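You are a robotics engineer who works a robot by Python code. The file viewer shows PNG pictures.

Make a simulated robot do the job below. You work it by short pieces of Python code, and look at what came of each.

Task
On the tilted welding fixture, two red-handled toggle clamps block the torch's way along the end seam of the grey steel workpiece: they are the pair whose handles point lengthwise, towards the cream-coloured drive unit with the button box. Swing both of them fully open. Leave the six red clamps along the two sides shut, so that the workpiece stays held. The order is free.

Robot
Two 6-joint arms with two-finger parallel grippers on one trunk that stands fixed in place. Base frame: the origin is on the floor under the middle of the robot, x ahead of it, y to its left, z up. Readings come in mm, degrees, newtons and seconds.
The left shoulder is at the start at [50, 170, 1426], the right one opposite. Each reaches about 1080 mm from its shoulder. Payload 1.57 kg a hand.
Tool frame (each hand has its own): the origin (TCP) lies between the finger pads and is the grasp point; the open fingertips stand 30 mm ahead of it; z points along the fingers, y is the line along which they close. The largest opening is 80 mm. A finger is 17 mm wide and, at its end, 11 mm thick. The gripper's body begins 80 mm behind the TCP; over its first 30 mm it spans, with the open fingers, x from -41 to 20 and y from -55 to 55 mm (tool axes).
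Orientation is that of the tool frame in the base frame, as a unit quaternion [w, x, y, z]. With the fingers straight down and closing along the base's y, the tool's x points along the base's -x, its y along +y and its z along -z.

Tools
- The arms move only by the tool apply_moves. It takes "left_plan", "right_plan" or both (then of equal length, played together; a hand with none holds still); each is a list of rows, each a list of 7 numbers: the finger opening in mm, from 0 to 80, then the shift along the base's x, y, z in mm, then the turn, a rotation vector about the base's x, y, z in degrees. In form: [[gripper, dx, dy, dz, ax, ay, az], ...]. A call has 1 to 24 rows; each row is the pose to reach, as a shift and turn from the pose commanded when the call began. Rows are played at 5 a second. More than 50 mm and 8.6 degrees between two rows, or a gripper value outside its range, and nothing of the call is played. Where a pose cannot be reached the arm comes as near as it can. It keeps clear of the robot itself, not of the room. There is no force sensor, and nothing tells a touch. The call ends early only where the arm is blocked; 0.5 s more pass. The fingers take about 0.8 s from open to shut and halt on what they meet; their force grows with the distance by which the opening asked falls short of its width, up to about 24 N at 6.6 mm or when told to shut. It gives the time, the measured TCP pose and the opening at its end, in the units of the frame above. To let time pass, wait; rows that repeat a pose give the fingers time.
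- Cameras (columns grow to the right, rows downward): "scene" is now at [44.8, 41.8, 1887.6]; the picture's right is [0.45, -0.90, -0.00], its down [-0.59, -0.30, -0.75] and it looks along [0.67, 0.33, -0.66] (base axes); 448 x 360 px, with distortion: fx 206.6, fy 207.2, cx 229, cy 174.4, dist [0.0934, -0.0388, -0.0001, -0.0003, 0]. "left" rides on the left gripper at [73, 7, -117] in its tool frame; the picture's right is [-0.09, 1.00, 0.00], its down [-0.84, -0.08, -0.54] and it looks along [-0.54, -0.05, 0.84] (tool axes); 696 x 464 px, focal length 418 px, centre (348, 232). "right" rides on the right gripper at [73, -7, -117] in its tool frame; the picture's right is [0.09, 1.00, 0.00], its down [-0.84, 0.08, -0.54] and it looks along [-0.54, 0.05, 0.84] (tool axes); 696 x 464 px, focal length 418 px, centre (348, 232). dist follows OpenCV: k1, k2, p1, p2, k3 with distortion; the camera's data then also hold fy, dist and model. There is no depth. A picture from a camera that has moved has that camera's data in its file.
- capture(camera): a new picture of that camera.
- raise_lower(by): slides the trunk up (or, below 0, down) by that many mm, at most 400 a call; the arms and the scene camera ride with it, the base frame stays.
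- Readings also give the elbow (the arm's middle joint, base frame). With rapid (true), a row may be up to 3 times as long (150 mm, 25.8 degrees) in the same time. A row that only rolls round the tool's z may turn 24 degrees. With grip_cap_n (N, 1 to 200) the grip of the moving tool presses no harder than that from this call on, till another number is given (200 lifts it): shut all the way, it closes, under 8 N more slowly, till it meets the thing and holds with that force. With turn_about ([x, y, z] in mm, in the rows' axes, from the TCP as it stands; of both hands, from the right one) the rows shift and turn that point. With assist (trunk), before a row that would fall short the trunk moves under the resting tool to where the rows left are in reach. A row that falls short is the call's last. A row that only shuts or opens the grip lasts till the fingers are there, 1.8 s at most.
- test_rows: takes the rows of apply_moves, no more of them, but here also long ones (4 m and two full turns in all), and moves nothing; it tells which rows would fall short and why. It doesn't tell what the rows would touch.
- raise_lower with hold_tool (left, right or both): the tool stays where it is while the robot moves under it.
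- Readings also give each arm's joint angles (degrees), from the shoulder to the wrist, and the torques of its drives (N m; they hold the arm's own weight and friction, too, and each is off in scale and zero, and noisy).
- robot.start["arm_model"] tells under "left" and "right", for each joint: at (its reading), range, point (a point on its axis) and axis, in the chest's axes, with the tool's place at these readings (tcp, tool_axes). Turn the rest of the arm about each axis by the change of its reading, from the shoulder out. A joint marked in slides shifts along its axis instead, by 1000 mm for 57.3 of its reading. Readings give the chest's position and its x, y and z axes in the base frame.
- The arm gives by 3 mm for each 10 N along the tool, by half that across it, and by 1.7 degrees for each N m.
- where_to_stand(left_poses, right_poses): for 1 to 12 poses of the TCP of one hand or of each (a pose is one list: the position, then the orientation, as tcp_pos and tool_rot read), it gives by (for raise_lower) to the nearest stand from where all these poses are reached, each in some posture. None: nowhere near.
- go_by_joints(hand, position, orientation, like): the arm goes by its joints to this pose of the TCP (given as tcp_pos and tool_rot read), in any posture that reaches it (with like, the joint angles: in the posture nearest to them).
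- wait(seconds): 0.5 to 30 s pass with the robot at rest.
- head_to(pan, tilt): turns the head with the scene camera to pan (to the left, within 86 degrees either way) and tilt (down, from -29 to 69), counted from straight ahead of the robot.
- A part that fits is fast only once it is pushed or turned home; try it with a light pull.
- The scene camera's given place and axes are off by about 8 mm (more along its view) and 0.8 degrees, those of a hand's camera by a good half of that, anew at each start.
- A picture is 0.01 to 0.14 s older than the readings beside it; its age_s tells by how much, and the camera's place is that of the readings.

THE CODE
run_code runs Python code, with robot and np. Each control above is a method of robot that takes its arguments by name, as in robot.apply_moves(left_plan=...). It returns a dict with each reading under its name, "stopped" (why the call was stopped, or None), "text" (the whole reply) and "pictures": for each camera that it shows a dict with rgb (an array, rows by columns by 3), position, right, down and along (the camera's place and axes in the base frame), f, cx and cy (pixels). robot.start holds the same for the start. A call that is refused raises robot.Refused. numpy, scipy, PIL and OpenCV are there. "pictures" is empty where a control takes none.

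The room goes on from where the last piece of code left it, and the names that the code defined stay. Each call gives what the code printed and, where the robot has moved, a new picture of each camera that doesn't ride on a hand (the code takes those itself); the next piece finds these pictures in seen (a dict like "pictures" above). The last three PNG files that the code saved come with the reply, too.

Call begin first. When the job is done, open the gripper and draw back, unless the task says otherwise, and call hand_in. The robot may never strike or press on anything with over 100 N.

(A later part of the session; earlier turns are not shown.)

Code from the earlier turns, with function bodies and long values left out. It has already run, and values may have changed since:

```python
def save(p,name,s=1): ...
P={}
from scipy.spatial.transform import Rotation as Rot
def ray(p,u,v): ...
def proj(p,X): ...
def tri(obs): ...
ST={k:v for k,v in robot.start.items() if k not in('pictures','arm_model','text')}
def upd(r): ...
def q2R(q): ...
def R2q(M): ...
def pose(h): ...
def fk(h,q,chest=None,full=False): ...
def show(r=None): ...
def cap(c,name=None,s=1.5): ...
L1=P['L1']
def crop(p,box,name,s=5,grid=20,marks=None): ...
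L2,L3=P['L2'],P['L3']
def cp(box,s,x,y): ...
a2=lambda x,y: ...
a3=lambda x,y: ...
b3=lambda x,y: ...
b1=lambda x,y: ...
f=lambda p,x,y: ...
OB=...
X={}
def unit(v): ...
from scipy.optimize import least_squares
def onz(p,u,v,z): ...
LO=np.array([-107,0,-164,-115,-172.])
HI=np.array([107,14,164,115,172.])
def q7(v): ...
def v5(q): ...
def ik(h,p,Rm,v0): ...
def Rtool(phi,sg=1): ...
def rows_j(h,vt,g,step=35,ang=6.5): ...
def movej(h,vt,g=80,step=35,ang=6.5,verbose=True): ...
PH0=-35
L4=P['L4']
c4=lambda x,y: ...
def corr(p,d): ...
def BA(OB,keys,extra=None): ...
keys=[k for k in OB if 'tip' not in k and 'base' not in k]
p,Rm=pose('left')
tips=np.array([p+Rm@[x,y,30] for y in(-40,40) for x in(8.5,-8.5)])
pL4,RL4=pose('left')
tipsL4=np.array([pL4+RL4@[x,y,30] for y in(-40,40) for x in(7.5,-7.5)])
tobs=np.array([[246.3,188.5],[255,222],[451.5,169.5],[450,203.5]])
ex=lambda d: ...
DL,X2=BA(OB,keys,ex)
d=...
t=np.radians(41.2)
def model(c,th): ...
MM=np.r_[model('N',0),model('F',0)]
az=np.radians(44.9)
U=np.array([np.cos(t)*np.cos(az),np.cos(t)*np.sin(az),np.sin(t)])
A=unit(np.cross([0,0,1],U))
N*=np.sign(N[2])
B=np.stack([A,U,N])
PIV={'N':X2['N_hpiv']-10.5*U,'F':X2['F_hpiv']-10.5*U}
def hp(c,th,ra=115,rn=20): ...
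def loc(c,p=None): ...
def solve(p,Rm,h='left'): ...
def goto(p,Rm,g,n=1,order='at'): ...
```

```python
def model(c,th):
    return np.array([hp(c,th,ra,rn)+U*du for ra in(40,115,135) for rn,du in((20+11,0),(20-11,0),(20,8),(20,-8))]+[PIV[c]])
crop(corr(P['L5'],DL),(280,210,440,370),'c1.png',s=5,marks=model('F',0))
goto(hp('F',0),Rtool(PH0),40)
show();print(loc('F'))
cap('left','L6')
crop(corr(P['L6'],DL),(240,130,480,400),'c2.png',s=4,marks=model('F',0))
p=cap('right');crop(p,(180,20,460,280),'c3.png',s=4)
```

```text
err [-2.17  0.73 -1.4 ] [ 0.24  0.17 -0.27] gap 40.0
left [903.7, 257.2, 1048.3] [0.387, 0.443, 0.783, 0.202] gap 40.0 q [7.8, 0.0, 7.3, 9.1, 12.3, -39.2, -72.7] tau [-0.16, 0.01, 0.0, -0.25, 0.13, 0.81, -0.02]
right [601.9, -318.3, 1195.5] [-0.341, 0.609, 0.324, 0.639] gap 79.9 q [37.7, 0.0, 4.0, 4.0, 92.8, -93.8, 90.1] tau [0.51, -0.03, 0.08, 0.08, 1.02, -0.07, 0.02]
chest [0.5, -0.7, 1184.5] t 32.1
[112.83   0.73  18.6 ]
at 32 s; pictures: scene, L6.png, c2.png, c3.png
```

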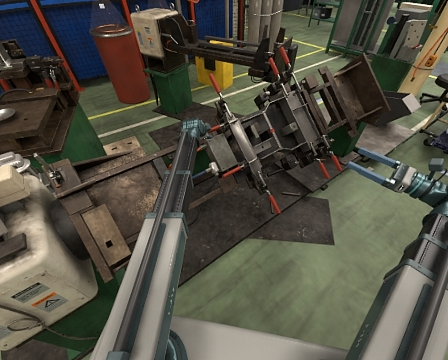

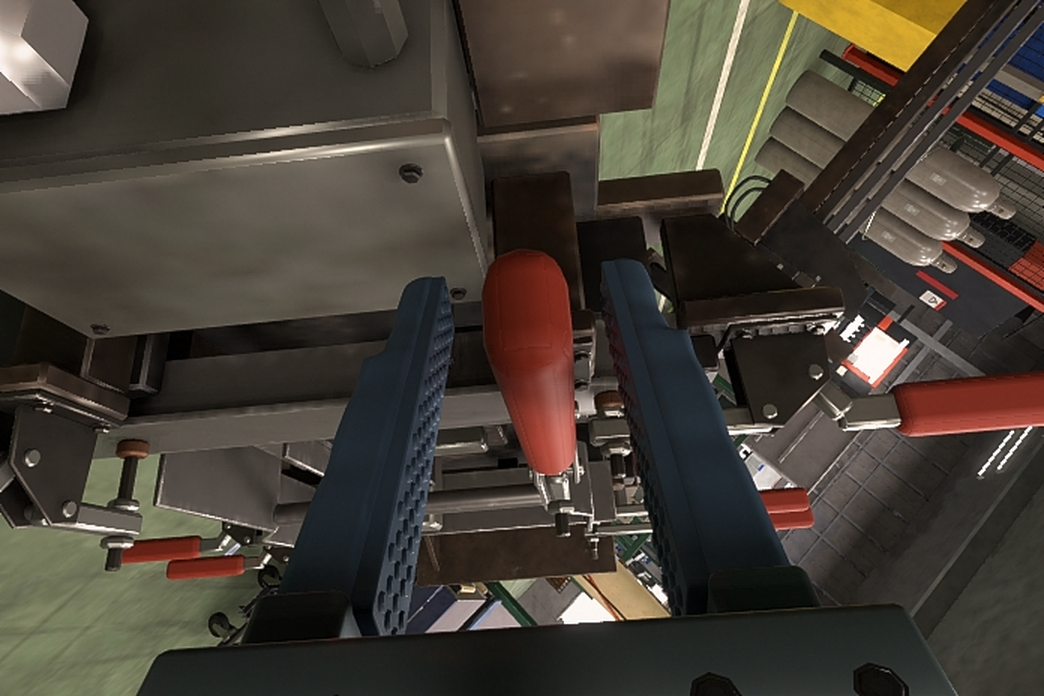

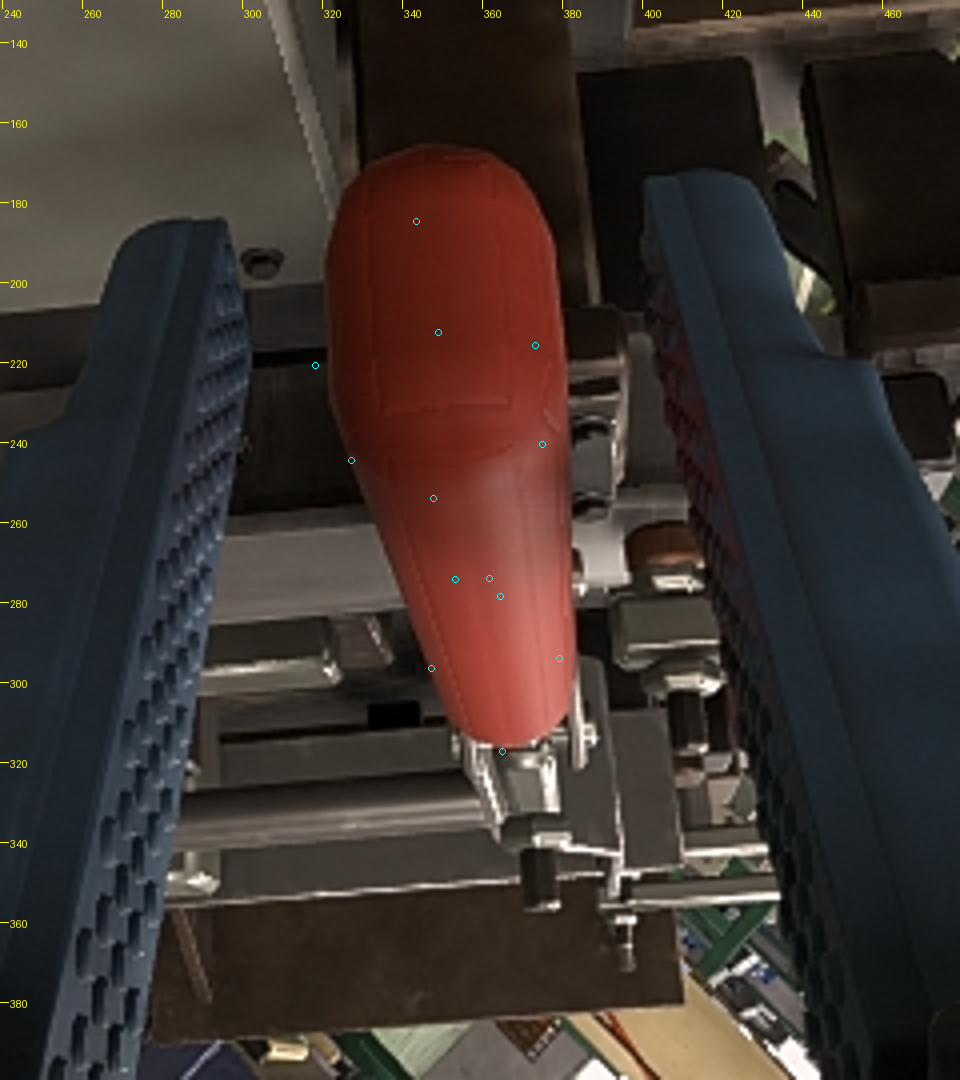

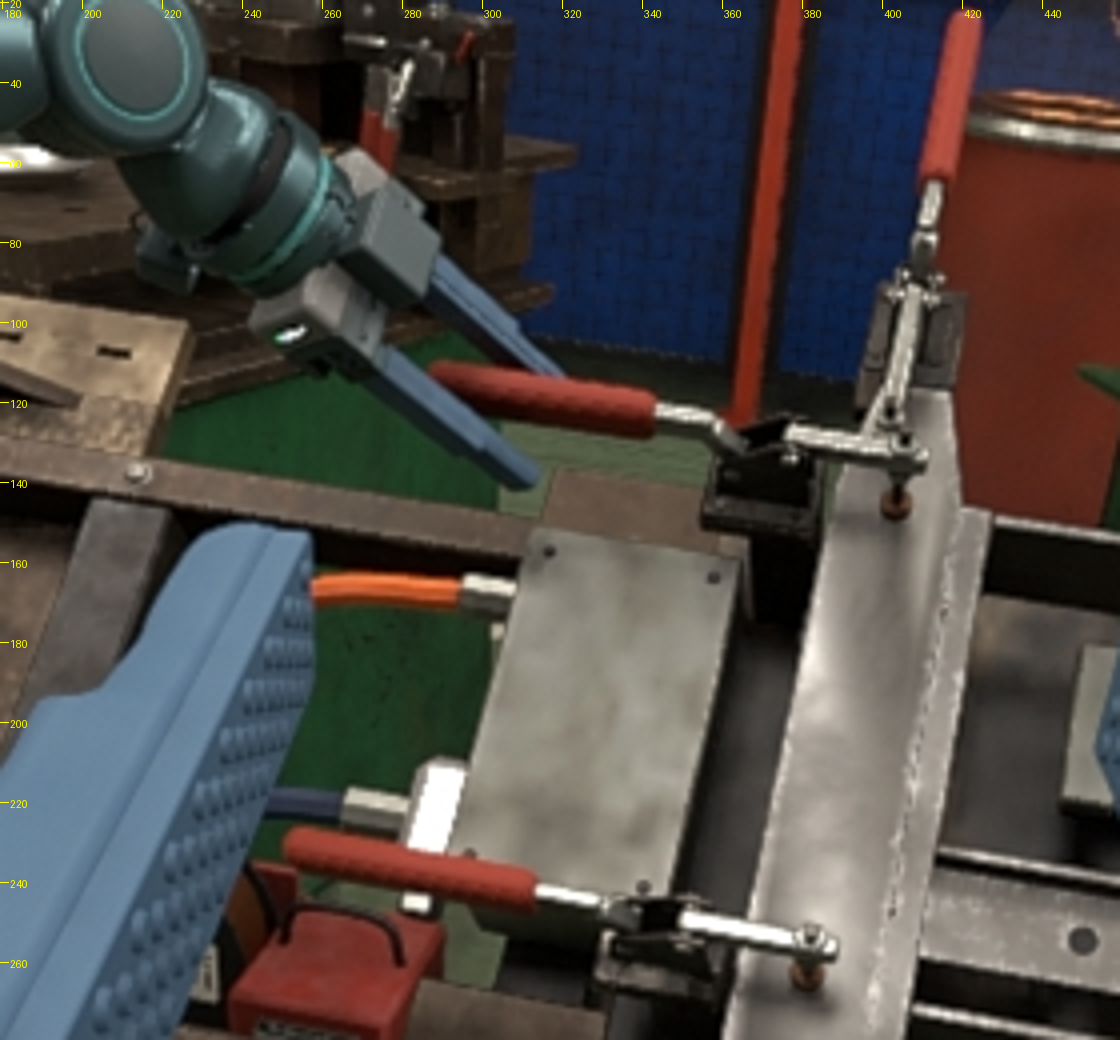

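```python
def force(h='left'):
    q=np.array(ST[h+'_joint angles'],float);tau=np.array(ST[h+'_joint torques'],float)
    p0,R0=fk(h,q);J=[];G=[];idx=[0,2,3,4,5]
    for i in idx:
        q2=q.copy();q2[i]+=0.01;p1,R1=fk(h,q2);d=np.radians(0.01)
        J.append((p1-p0)/d/1000);G.append(0.9*(R1[2,2]-R0[2,2])/d)
    J=np.array(J);y=tau[idx]-np.array(G);w=np.array([1/.3,1/.4,1/.4,1/.1,1/.1])
    return B@np.linalg.lstsq(J*w[:,None],y*w,rcond=None)[0]
def state(c):
    l=loc(c);th=np.degrees(np.arctan2(l[2],l[0])-np.arctan2(G['rn'],G['ra']));F=force();a=np.arctan2(l[2],l[0])
    Rm=pose('left')[1];zz=B@Rm[:,2]
    return dict(th=th,r=np.hypot(l[0],l[2]),u=l[1],phi=np.degrees(np.arctan2(zz[0],-zz[2])),Ft=-F[0]*np.sin(a)+F[2]*np.cos(a),Fr=F[0]*np.cos(a)+F[2]*np.sin(a),Fu=F[1],gap=ST['left_finger_gap'])
def ps(c,pre=''): print(pre,' '.join(f'{k}={v:.1f}' for k,v in state(c).items()))
G=dict(ra=113,rn=19)
ps('F','before')
r=upd(robot.apply_moves(left_plan=[[0,0,0,0,0,0,0]]*2));ps('F','shut')
r=upd(robot.wait(seconds=0.5));ps('F','shut')
l=loc('F');G=dict(ra=l[0],rn=l[2],u=l[1],th=0.,phi=PH0)
cap('left','L7')
def gp(c,th): return hp(c,th,G['ra'],G['rn'])+U*G['u']
def step(c,dth,dphi,fb=0.3,g=0):
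    v=v5(ST['left_joint angles'])
    pa,Ra=gp(c,G['th']),Rtool(G['phi']);pb,Rb=gp(c,G['th']+dth),Rtool(G['phi']+dphi)
    e=B@(pa-pose('left')[0]);a=np.arctan2(G['rn'],G['ra'])+np.radians(G['th']);er=np.array([np.cos(a),0,np.sin(a)])
    pb=pb+fb*B.T@(er*(e@er)+np.array([0,e[1],0]))
    dz=float((pb-220*Rb[:,2])[2]-(pa-220*Ra[:,2])[2])+G.get('rest',0)
    d=pb-pa;d[2]=220*(Rb[2,2]-Ra[2,2]);rv=np.degrees(Rot.from_matrix(Rb@Ra.T).as_rotvec())
    if abs(dz)>=1.0:
        r=upd(robot.raise_lower(by=dz));G['rest']=0
        if r['stopped']: print(r['text']);return False
    else: G['rest']=dz
    r=upd(robot.apply_moves(left_plan=[[g,*map(float,d),*map(float,rv)]]))
    G['th']+=dth;G['phi']+=dphi
    if r['stopped'] or 'reach' in r['text']: print(r['text']);return False
    return True
for i in range(5):
    ok=step('F',1,1);ps('F',f"cmd {G['th']}")
    s=state('F')
    if not ok or max(abs(s['Ft']),abs(s['Fr']),abs(s['Fu']))>35:break
show()
cap('left','L8');p=cap('right');crop(p,(180,20,460,280),'c3.png',s=4)
```

```text
before th=-0.2 r=114.3 u=0.7 phi=-35.0 Ft=0.8 Fr=0.1 Fu=0.4 gap=40.0
shut th=-0.1 r=114.2 u=1.9 phi=-35.1 Ft=-3.4 Fr=0.1 Fu=-5.6 gap=16.9
shut th=-0.1 r=114.2 u=1.9 phi=-35.2 Ft=-3.2 Fr=0.3 Fu=-5.8 gap=16.9
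cmd 1.0 th=0.2 r=114.6 u=2.0 phi=-34.6 Ft=6.7 Fr=0.0 Fu=3.3 gap=16.9
cmd 2.0 th=1.8 r=115.2 u=2.1 phi=-33.6 Ft=1.4 Fr=0.5 Fu=0.5 gap=16.9
cmd 3.0 th=3.1 r=115.5 u=2.2 phi=-32.5 Ft=6.2 Fr=-0.1 Fu=6.2 gap=16.9
cmd 4.0 th=3.5 r=115.3 u=1.2 phi=-31.8 Ft=5.7 Fr=-1.8 Fu=4.3 gap=16.9
cmd 5.0 th=5.0 r=115.0 u=2.2 phi=-30.5 Ft=4.6 Fr=-1.2 Fu=6.0 gap=16.9
left [900.8, 252.3, 1056.9] [0.357, 0.432, 0.798, 0.219] gap 16.9 q [6.2, 0.0, 7.3, 9.1, 3.8, -40.5, -64.8] tau [-1.05, 0.03, 2.77, 3.0, -0.13, 2.29, -0.14]
right [602.4, -319.0, 1209.6] [-0.34, 0.609, 0.324, 0.639] gap 79.9 q [37.7, 0.0, 4.0, 4.0, 92.8, -93.9, 90.1] tau [-0.13, -0.03, 0.16, 0.14, 0.92, 0.02, 0.01]
chest [2.3, -0.7, 1199.7] t 40.1
at 40 s; pictures: scene, L7.png, L8.png, c3.png
```

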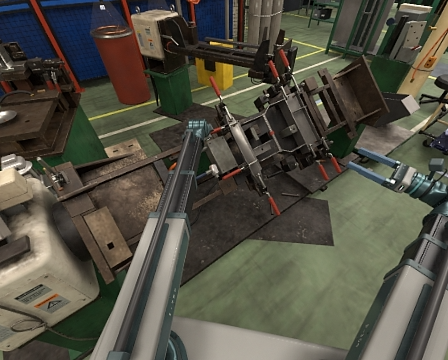

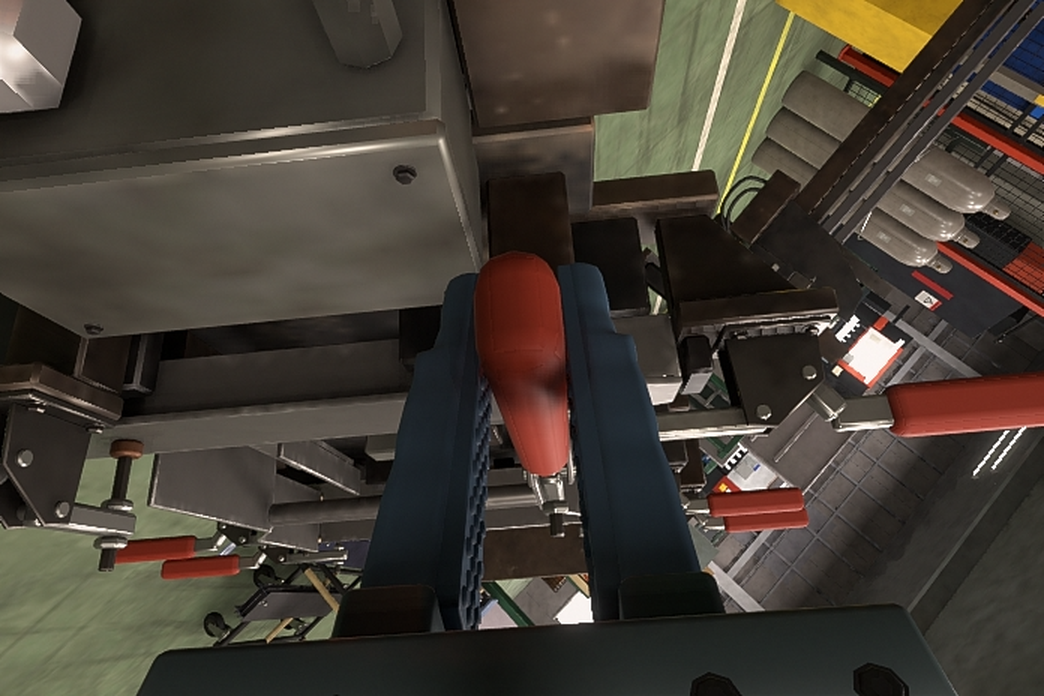

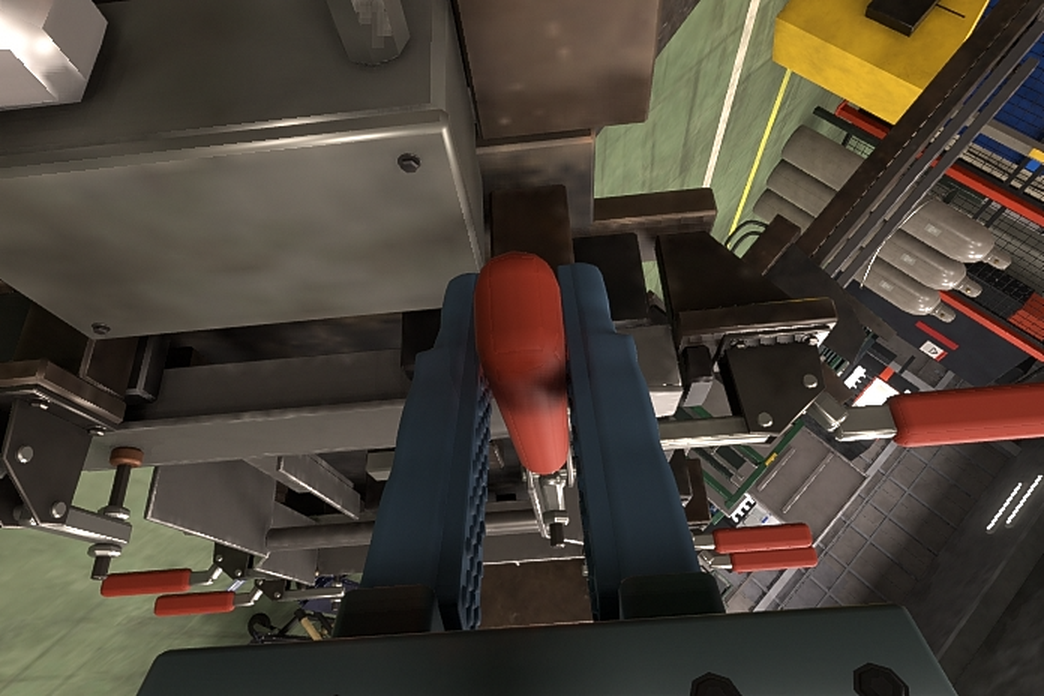

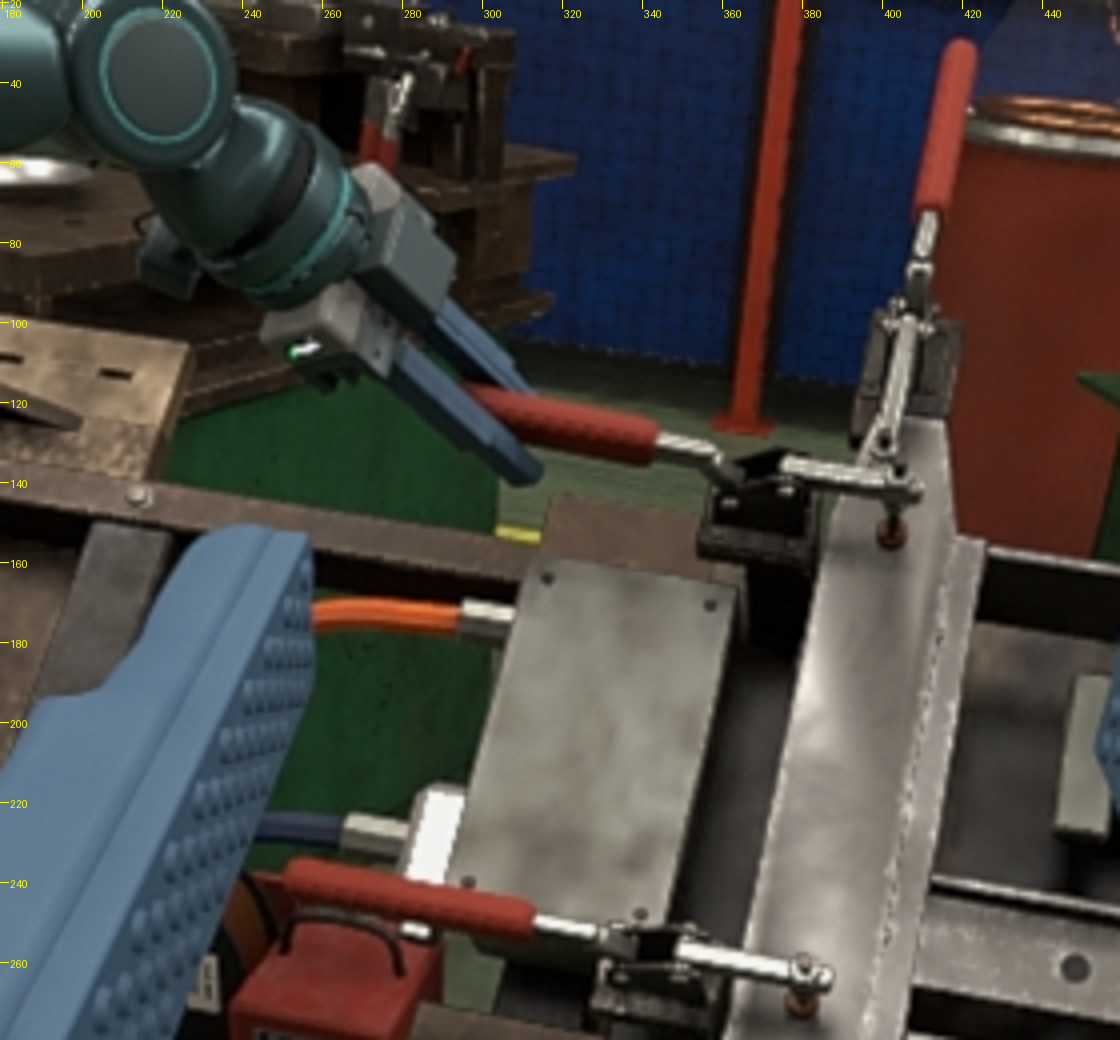

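```python
def swing(c,to,dth=1,k=1,lim=25,limt=25):
    while G['th']<to-1e-6:
        ok=step(c,dth,dth*k,fb=0.15);ps(c,f"cmd {G['th']}")
        s=state(c)
        G['u']-=np.clip(s['Fu']*0.03,-.4,.4)
        sc=1-np.clip(s['Fr']*0.04,-.5,.5)/115;G['ra']*=sc;G['rn']*=sc
        if not ok or max(abs(s['Fr']),abs(s['Fu']))>lim or abs(s['Ft'])>limt:print('halt');return False
    return True
swing('F',35);show();print(G)
cap('left','L9');p=cap('right');crop(p,(200,20,480,280),'c3.png',s=4)
```

```text
cmd 6.0 th=5.8 r=114.2 u=0.5 phi=-29.7 Ft=2.5 Fr=-2.5 Fu=1.5 gap=16.9
cmd 7.0 th=7.0 r=116.0 u=1.6 phi=-28.1 Ft=2.7 Fr=-2.6 Fu=2.2 gap=16.9
cmd 8.0 th=8.2 r=115.5 u=0.0 phi=-27.7 Ft=1.9 Fr=-3.3 Fu=0.0 gap=16.9
cmd 9.0 th=9.0 r=114.9 u=1.2 phi=-26.1 Ft=-1.4 Fr=-4.1 Fu=-0.3 gap=16.9
cmd 10.0 th=10.0 r=115.3 u=1.8 phi=-25.2 Ft=0.1 Fr=-3.6 Fu=1.7 gap=16.9
cmd 11.0 th=10.7 r=114.6 u=1.0 phi=-24.4 Ft=1.3 Fr=-3.6 Fu=2.3 gap=16.9
cmd 12.0 th=12.1 r=115.7 u=2.0 phi=-23.5 Ft=0.5 Fr=-4.8 Fu=1.1 gap=16.9
cmd 13.0 th=13.4 r=114.4 u=0.6 phi=-22.3 Ft=1.4 Fr=-4.0 Fu=1.8 gap=16.9
cmd 14.0 th=14.3 r=114.8 u=1.9 phi=-21.5 Ft=-0.1 Fr=-2.9 Fu=-2.6 gap=16.9
cmd 15.0 th=15.7 r=114.5 u=2.9 phi=-20.1 Ft=-0.7 Fr=-3.9 Fu=-1.4 gap=16.9
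cmd 16.0 th=16.5 r=115.9 u=1.0 phi=-19.3 Ft=1.2 Fr=-2.8 Fu=-1.3 gap=16.9
cmd 17.0 th=17.5 r=115.2 u=0.9 phi=-18.6 Ft=1.1 Fr=-4.4 Fu=-1.3 gap=16.9
cmd 18.0 th=18.7 r=115.1 u=2.1 phi=-17.1 Ft=0.2 Fr=-3.9 Fu=-1.2 gap=16.9
cmd 19.0 th=19.2 r=115.1 u=1.2 phi=-16.4 Ft=2.0 Fr=-2.5 Fu=-0.0 gap=16.9
cmd 20.0 th=20.4 r=114.6 u=2.2 phi=-15.4 Ft=-0.4 Fr=-4.8 Fu=-1.0 gap=16.9
cmd 21.0 th=21.2 r=115.2 u=1.4 phi=-14.6 Ft=1.1 Fr=-3.3 Fu=-2.5 gap=16.9
cmd 22.0 th=22.9 r=114.2 u=1.8 phi=-12.9 Ft=-0.1 Fr=-2.6 Fu=-1.3 gap=16.9
cmd 23.0 th=23.8 r=114.6 u=0.9 phi=-12.2 Ft=2.4 Fr=-1.6 Fu=3.7 gap=16.9
cmd 24.0 th=24.7 r=114.3 u=1.2 phi=-11.4 Ft=1.0 Fr=-0.5 Fu=-0.3 gap=16.9
cmd 25.0 th=25.3 r=115.6 u=0.6 phi=-10.2 Ft=2.6 Fr=-0.0 Fu=1.9 gap=16.9
cmd 26.0 th=26.5 r=115.7 u=1.7 phi=-9.4 Ft=3.1 Fr=0.9 Fu=2.9 gap=16.9
cmd 27.0 th=28.2 r=115.6 u=1.7 phi=-8.2 Ft=3.3 Fr=1.8 Fu=3.9 gap=16.9
cmd 28.0 th=28.8 r=115.5 u=1.0 phi=-7.2 Ft=2.1 Fr=2.0 Fu=3.1 gap=16.9
cmd 29.0 th=29.9 r=115.0 u=1.0 phi=-6.0 Ft=2.8 Fr=3.1 Fu=6.6 gap=16.9
cmd 30.0 th=31.1 r=116.4 u=0.9 phi=-4.9 Ft=3.8 Fr=5.3 Fu=8.7 gap=16.9
cmd 31.0 th=32.6 r=113.4 u=0.3 phi=-4.0 Ft=1.5 Fr=4.2 Fu=7.5 gap=16.9
cmd 32.0 th=33.5 r=114.9 u=1.8 phi=-3.2 Ft=2.8 Fr=4.9 Fu=8.8 gap=16.9
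cmd 33.0 th=34.4 r=114.1 u=1.2 phi=-2.3 Ft=2.7 Fr=6.7 Fu=8.9 gap=16.9
cmd 34.0 th=35.3 r=116.1 u=0.7 phi=-1.2 Ft=3.1 Fr=7.4 Fu=9.2 gap=16.9
cmd 35.0 th=35.8 r=114.5 u=0.4 phi=-0.7 Ft=0.4 Fr=6.0 Fu=2.4 gap=16.9
left [897.0, 205.0, 1095.3] [0.141, 0.36, 0.863, 0.323] gap 16.9 q [-4.9, 0.0, 8.9, 10.6, -33.5, -64.1, -32.4] tau [1.29, 0.01, -3.36, -3.42, -1.46, -0.38, 0.05]
right [602.4, -318.7, 1271.2] [-0.341, 0.608, 0.324, 0.639] gap 79.9 q [37.8, 0.0, 4.0, 4.0, 92.8, -93.9, 90.1] tau [0.08, -0.03, 0.07, 0.13, 0.92, 0.02, 0.01]
chest [3.4, -2.8, 1262.9] t 74.9
{'ra': np.float64(113.37966593364253), 'rn': np.float64(18.889960452177746), 'u': np.float64(-0.03624503923966739), 'th': 35.0, 'phi': 0, 'rest': 0.9794612687253448}
at 75 s; pictures: scene, L9.png, c3.png
```

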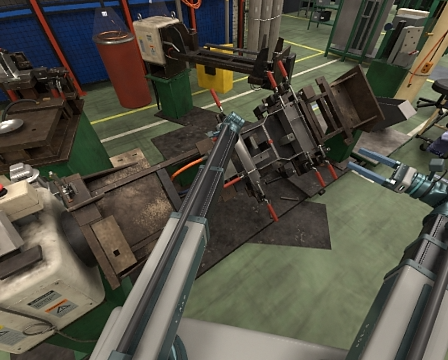

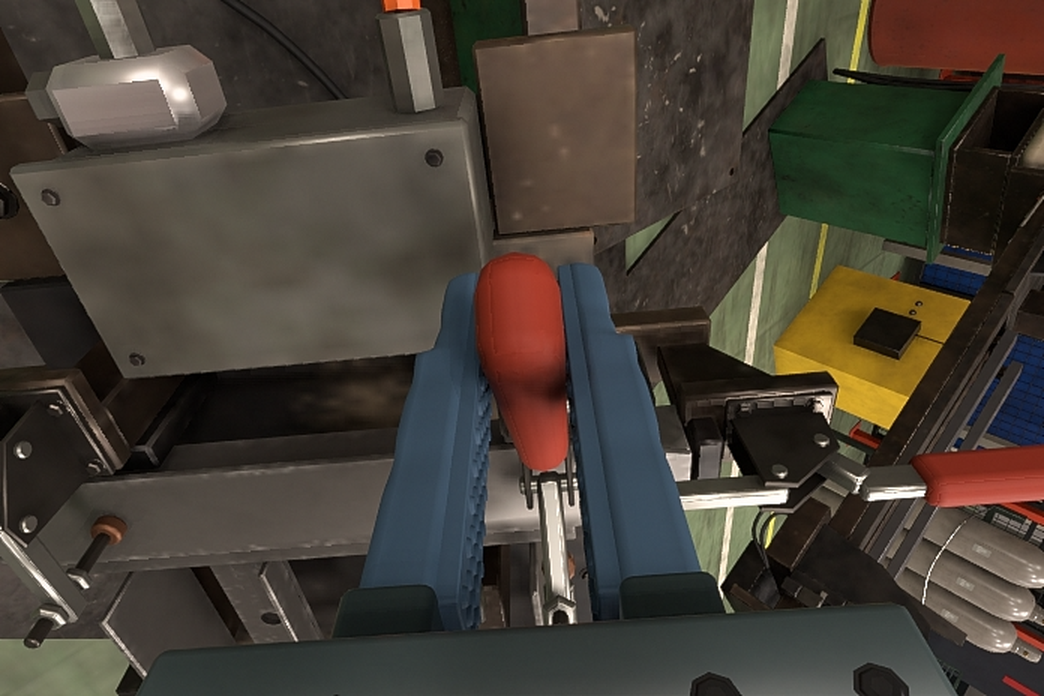

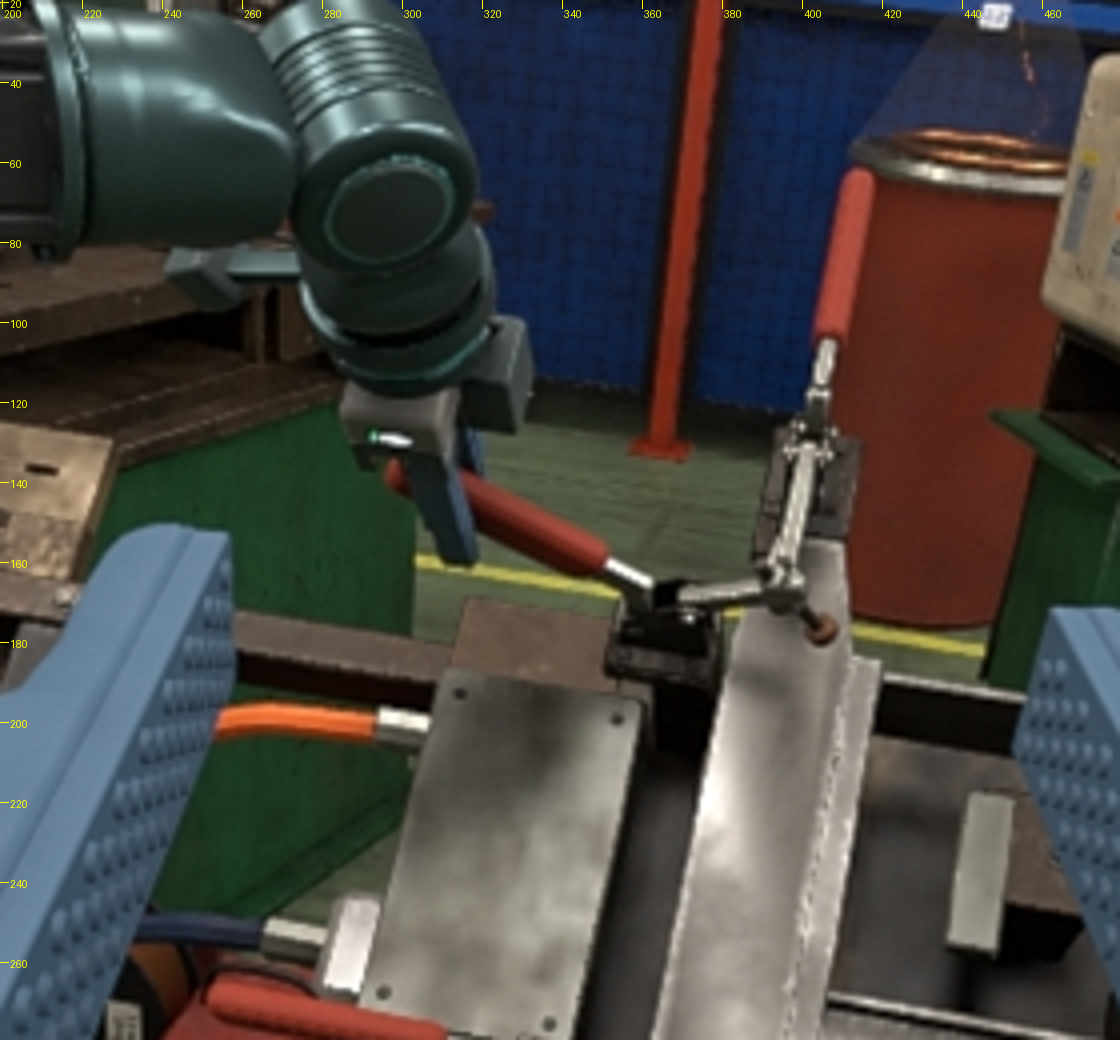

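```python
swing('F',56,limt=12);show();print(G)
cap('left','L10');p=cap('right');crop(p,(220,20,500,280),'c3.png',s=4)
```

```text
cmd 36.0 th=36.8 r=115.1 u=0.5 phi=0.5 Ft=1.6 Fr=7.9 Fu=4.0 gap=16.9
cmd 37.0 th=37.1 r=115.8 u=1.2 phi=1.4 Ft=-2.2 Fr=3.0 Fu=-3.6 gap=16.9
cmd 38.0 th=39.1 r=114.0 u=1.6 phi=2.9 Ft=1.8 Fr=5.9 Fu=4.8 gap=16.9
cmd 39.0 th=39.2 r=115.6 u=1.1 phi=3.3 Ft=-2.2 Fr=3.8 Fu=-2.7 gap=16.9
cmd 40.0 th=41.0 r=115.4 u=0.6 phi=4.8 Ft=1.3 Fr=7.4 Fu=3.5 gap=16.9
cmd 41.0 th=41.5 r=115.5 u=1.0 phi=5.4 Ft=0.2 Fr=6.2 Fu=1.0 gap=16.9
cmd 42.0 th=42.1 r=114.8 u=1.2 phi=6.5 Ft=-0.3 Fr=2.8 Fu=-1.4 gap=16.9
cmd 43.0 th=43.2 r=113.9 u=1.1 phi=7.4 Ft=-0.6 Fr=0.7 Fu=-4.5 gap=16.9
cmd 44.0 th=44.4 r=115.0 u=0.1 phi=8.8 Ft=0.5 Fr=2.7 Fu=-1.5 gap=16.9
cmd 45.0 th=45.1 r=115.7 u=0.9 phi=9.5 Ft=0.8 Fr=1.5 Fu=-3.7 gap=16.9
cmd 46.0 th=45.8 r=115.2 u=-0.0 phi=10.6 Ft=-1.5 Fr=-1.0 Fu=-7.1 gap=16.9
cmd 47.0 th=47.2 r=116.6 u=-0.5 phi=11.7 Ft=-1.4 Fr=-3.4 Fu=-6.1 gap=16.9
cmd 48.0 th=47.3 r=114.7 u=1.3 phi=12.4 Ft=0.2 Fr=-3.0 Fu=-5.8 gap=16.9
cmd 49.0 th=48.7 r=116.1 u=0.0 phi=13.8 Ft=-0.7 Fr=-4.0 Fu=-7.9 gap=16.9
cmd 50.0 th=49.8 r=116.0 u=1.4 phi=14.5 Ft=0.4 Fr=-3.9 Fu=-7.8 gap=16.9
cmd 51.0 th=50.7 r=114.4 u=0.9 phi=15.7 Ft=-0.4 Fr=-4.6 Fu=-5.3 gap=16.9
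cmd 52.0 th=52.3 r=115.4 u=-0.2 phi=16.6 Ft=0.5 Fr=-4.1 Fu=-3.8 gap=16.9
cmd 53.0 th=53.1 r=116.1 u=1.2 phi=17.7 Ft=1.0 Fr=-3.3 Fu=-2.3 gap=16.9
cmd 54.0 th=54.1 r=114.6 u=0.4 phi=19.1 Ft=2.4 Fr=-2.1 Fu=1.0 gap=16.9
cmd 55.0 th=55.2 r=114.4 u=1.3 phi=20.2 Ft=3.7 Fr=-0.2 Fu=4.6 gap=16.9
cmd 56.0 th=56.3 r=114.8 u=0.9 phi=21.5 Ft=4.7 Fr=2.0 Fu=7.4 gap=16.9
left [910.0, 170.7, 1113.2] [-0.028, 0.291, 0.874, 0.387] gap 16.9 q [-10.5, 0.0, 11.6, 13.2, -45.5, -87.1, -25.1] tau [-0.17, -0.01, 4.16, 4.48, -1.94, 1.22, 0.09]
right [601.2, -318.4, 1277.7] [-0.34, 0.61, 0.324, 0.638] gap 79.9 q [37.7, 0.0, 4.0, 4.0, 92.7, -93.8, 90.1] tau [0.31, -0.03, -0.55, -0.52, 0.94, -0.05, 0.0]
chest [1.4, -0.7, 1268.0] t 89.1
{'ra': np.float64(112.80712341725847), 'rn': np.float64(18.79457028320322), 'u': np.float64(1.0776215983850794), 'th': 56.0, 'phi': 21, 'rest': -0.9072547616706288}
at 89 s; pictures: scene, L10.png, c3.png
```

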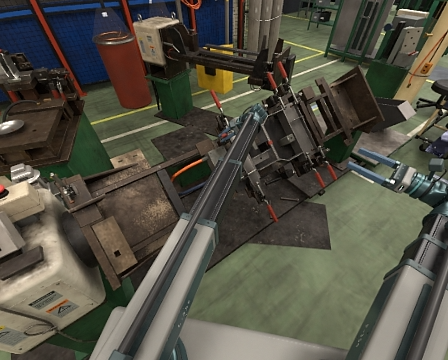

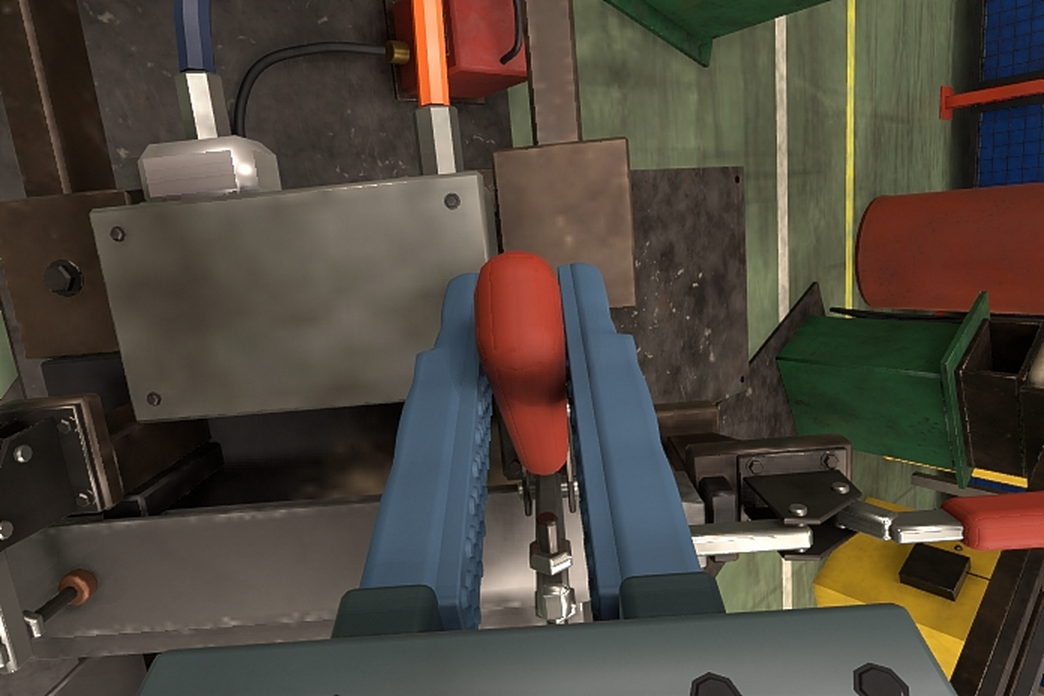

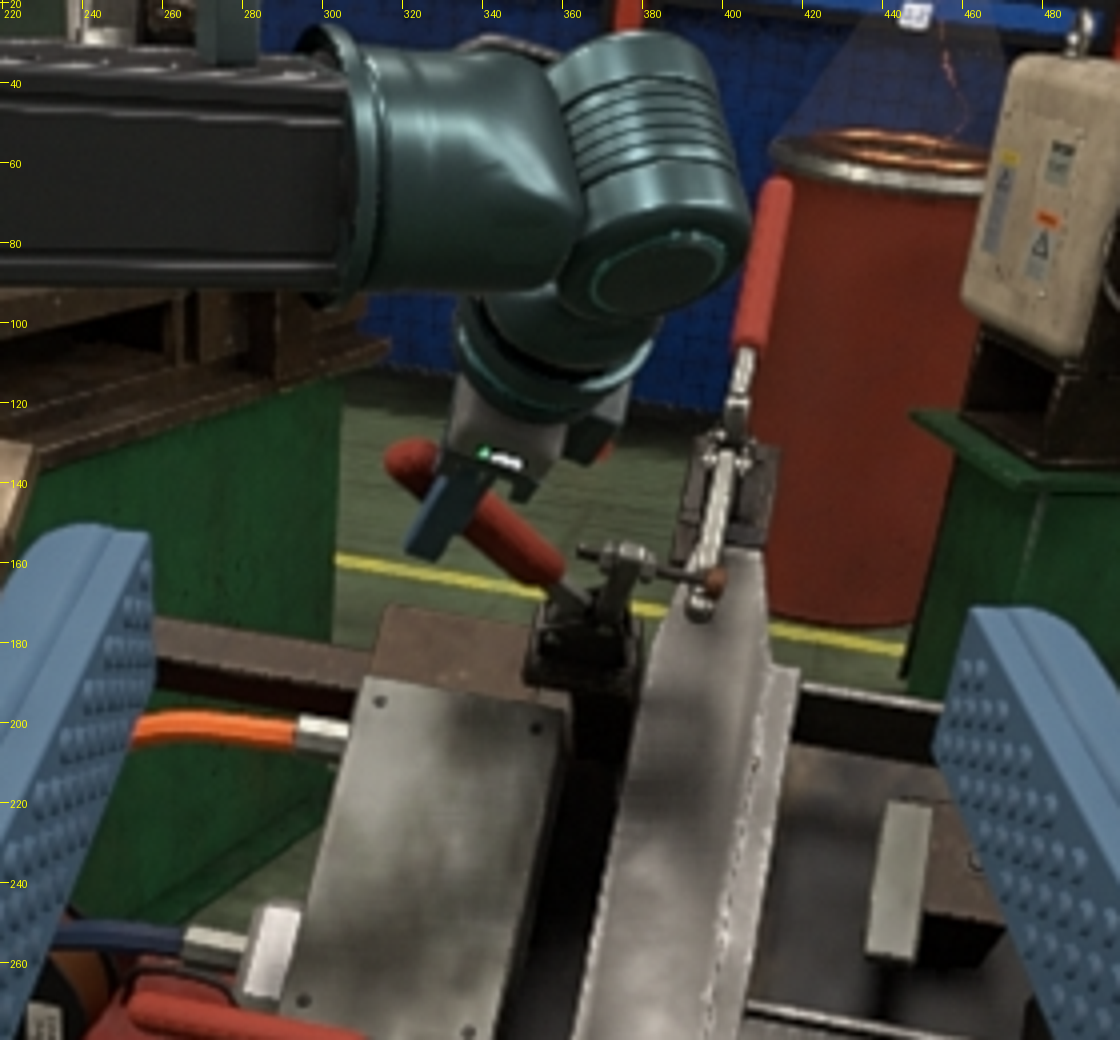

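```python
swing('F',64,limt=13);show();print(G)
cap('left','L11');p=cap('right');crop(p,(220,20,500,280),'c3.png',s=4)
```

```text
cmd 57.0 th=56.9 r=116.1 u=1.8 phi=22.0 Ft=1.8 Fr=-2.7 Fu=-2.9 gap=16.9
cmd 58.0 th=58.5 r=115.7 u=0.2 phi=23.3 Ft=3.4 Fr=-0.0 Fu=4.1 gap=16.9
cmd 59.0 th=58.7 r=114.7 u=0.3 phi=23.7 Ft=0.5 Fr=-7.1 Fu=-4.1 gap=16.9
cmd 60.0 th=60.3 r=114.9 u=-0.4 phi=24.6 Ft=3.8 Fr=-3.6 Fu=2.1 gap=16.9
cmd 61.0 th=60.3 r=114.9 u=-0.5 phi=25.3 Ft=7.0 Fr=-4.6 Fu=0.4 gap=16.9
cmd 62.0 th=60.4 r=115.0 u=-0.5 phi=26.5 Ft=12.5 Fr=2.6 Fu=12.0 gap=16.9
cmd 63.0 th=60.4 r=114.9 u=-0.5 phi=27.6 Ft=16.2 Fr=3.7 Fu=13.8 gap=16.8
halt
left [913.1, 163.1, 1114.7] [-0.075, 0.271, 0.872, 0.402] gap 16.8 q [-11.4, 0.0, 12.8, 13.4, -48.2, -93.4, -24.6] tau [-5.66, 0.04, 14.84, 14.46, -2.67, 2.54, -0.07]
right [601.8, -318.2, 1272.6] [-0.341, 0.609, 0.325, 0.638] gap 79.9 q [37.7, 0.0, 4.0, 4.0, 92.7, -93.9, 90.1] tau [0.48, -0.02, -0.77, -0.72, 0.98, -0.05, -0.02]
chest [0.9, 1.0, 1263.9] t 95.9
{'ra': np.float64(113.26787024612986), 'rn': np.float64(18.871334395217286), 'u': np.float64(0.32520057289349646), 'th': 63.0, 'phi': 28, 'rest': 0}
at 96 s; pictures: scene, L11.png, c3.png
```

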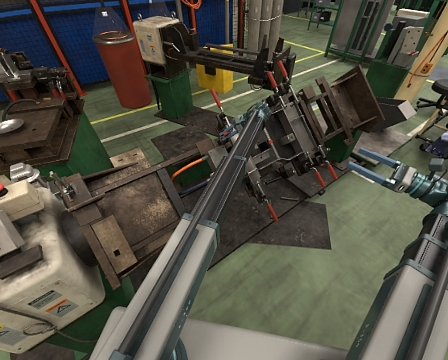

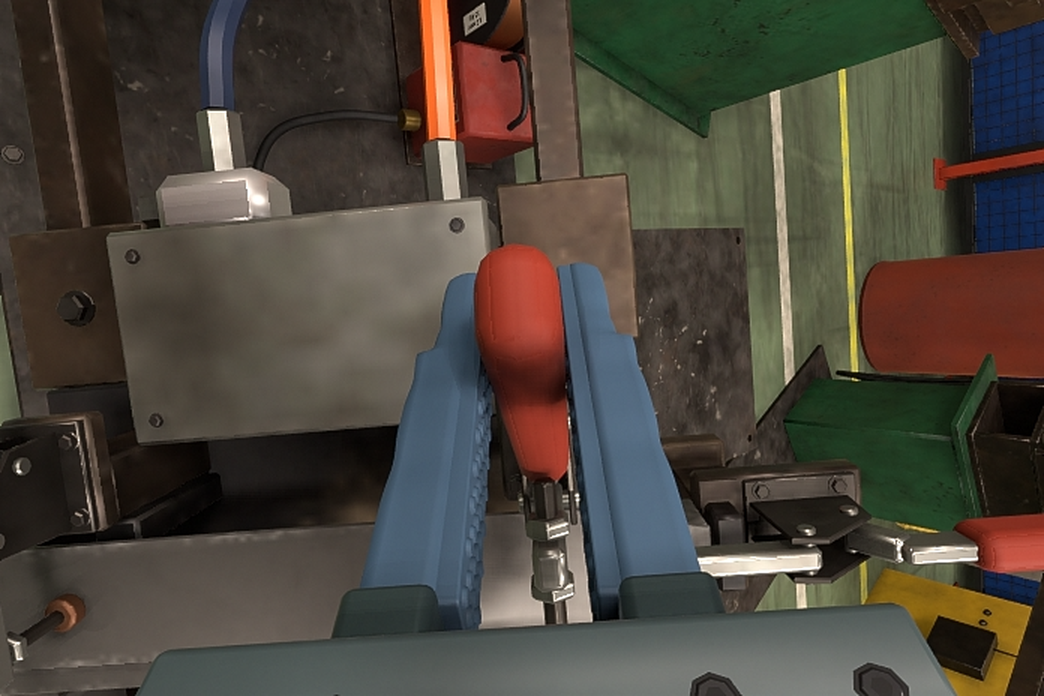

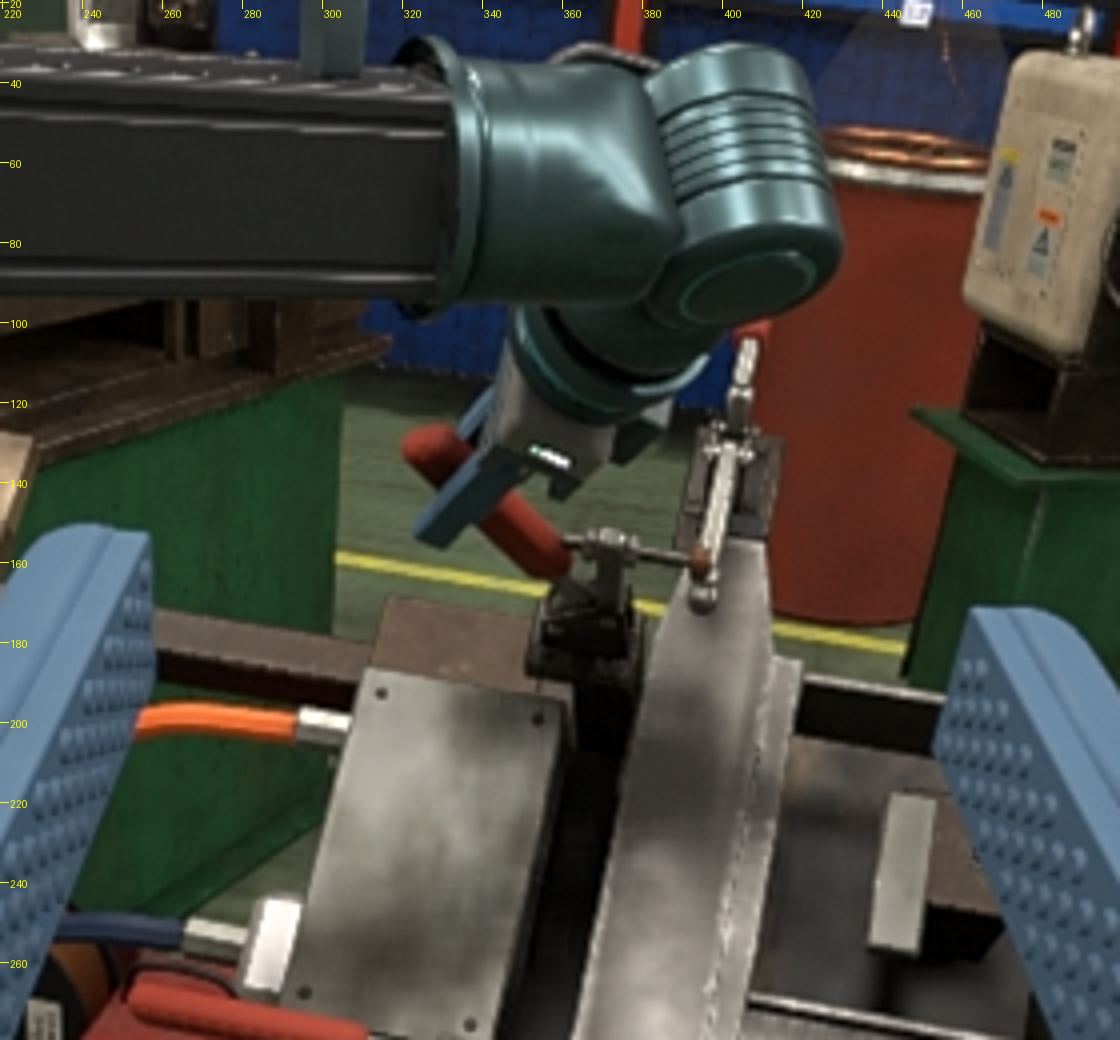

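```python
r=upd(robot.apply_moves(left_plan=[[55,0,0,0,0,0,0]]*2));ps('F','open')
cap('left','L12')
p0=gp('F',60.4)
goto(p0+N*28+A*8,Rtool(22),55,n=2,order='ta');ps('F')
goto(p0+N*35+A*70,Rtool(10),55,n=3,order='ta');ps('F')
show()
cap('left','L13');p=cap('right','R5');crop(p,(220,20,500,280),'c3.png',s=4,marks=model('F',60))
```

```text
open th=64.2 r=112.7 u=2.0 phi=27.8 Ft=-0.4 Fr=-0.2 Fu=0.0 gap=55.0
err [ 0.52 -0.27 -1.13] [0.18 0.36 0.08] gap 55.0
 th=60.9 r=143.0 u=0.1 phi=22.3 Ft=0.1 Fr=0.1 Fu=-0.1 gap=55.0
err [-0.75 -0.36  1.26] [ 0.03 -0.31 -0.22] gap 55.0
 th=43.5 r=180.5 u=-0.0 phi=9.7 Ft=-0.4 Fr=-0.1 Fu=0.1 gap=55.0
left [847.6, 195.6, 1142.2] [0.062, 0.33, 0.872, 0.356] gap 55.0 q [-7.9, 0.0, 9.1, 9.6, -40.0, -75.0, -27.9] tau [0.29, 0.0, -0.02, 0.0, -0.59, 0.14, -0.05]
right [601.8, -319.0, 1314.9] [-0.341, 0.608, 0.325, 0.639] gap 79.9 q [37.7, 0.0, 4.0, 4.0, 92.9, -93.9, 90.1] tau [-0.24, -0.02, 0.11, 0.06, 0.91, 0.04, 0.01]
chest [1.2, -1.1, 1305.7] t 104.6
at 105 s; pictures: scene, L13.png, R5.png, c3.png
```

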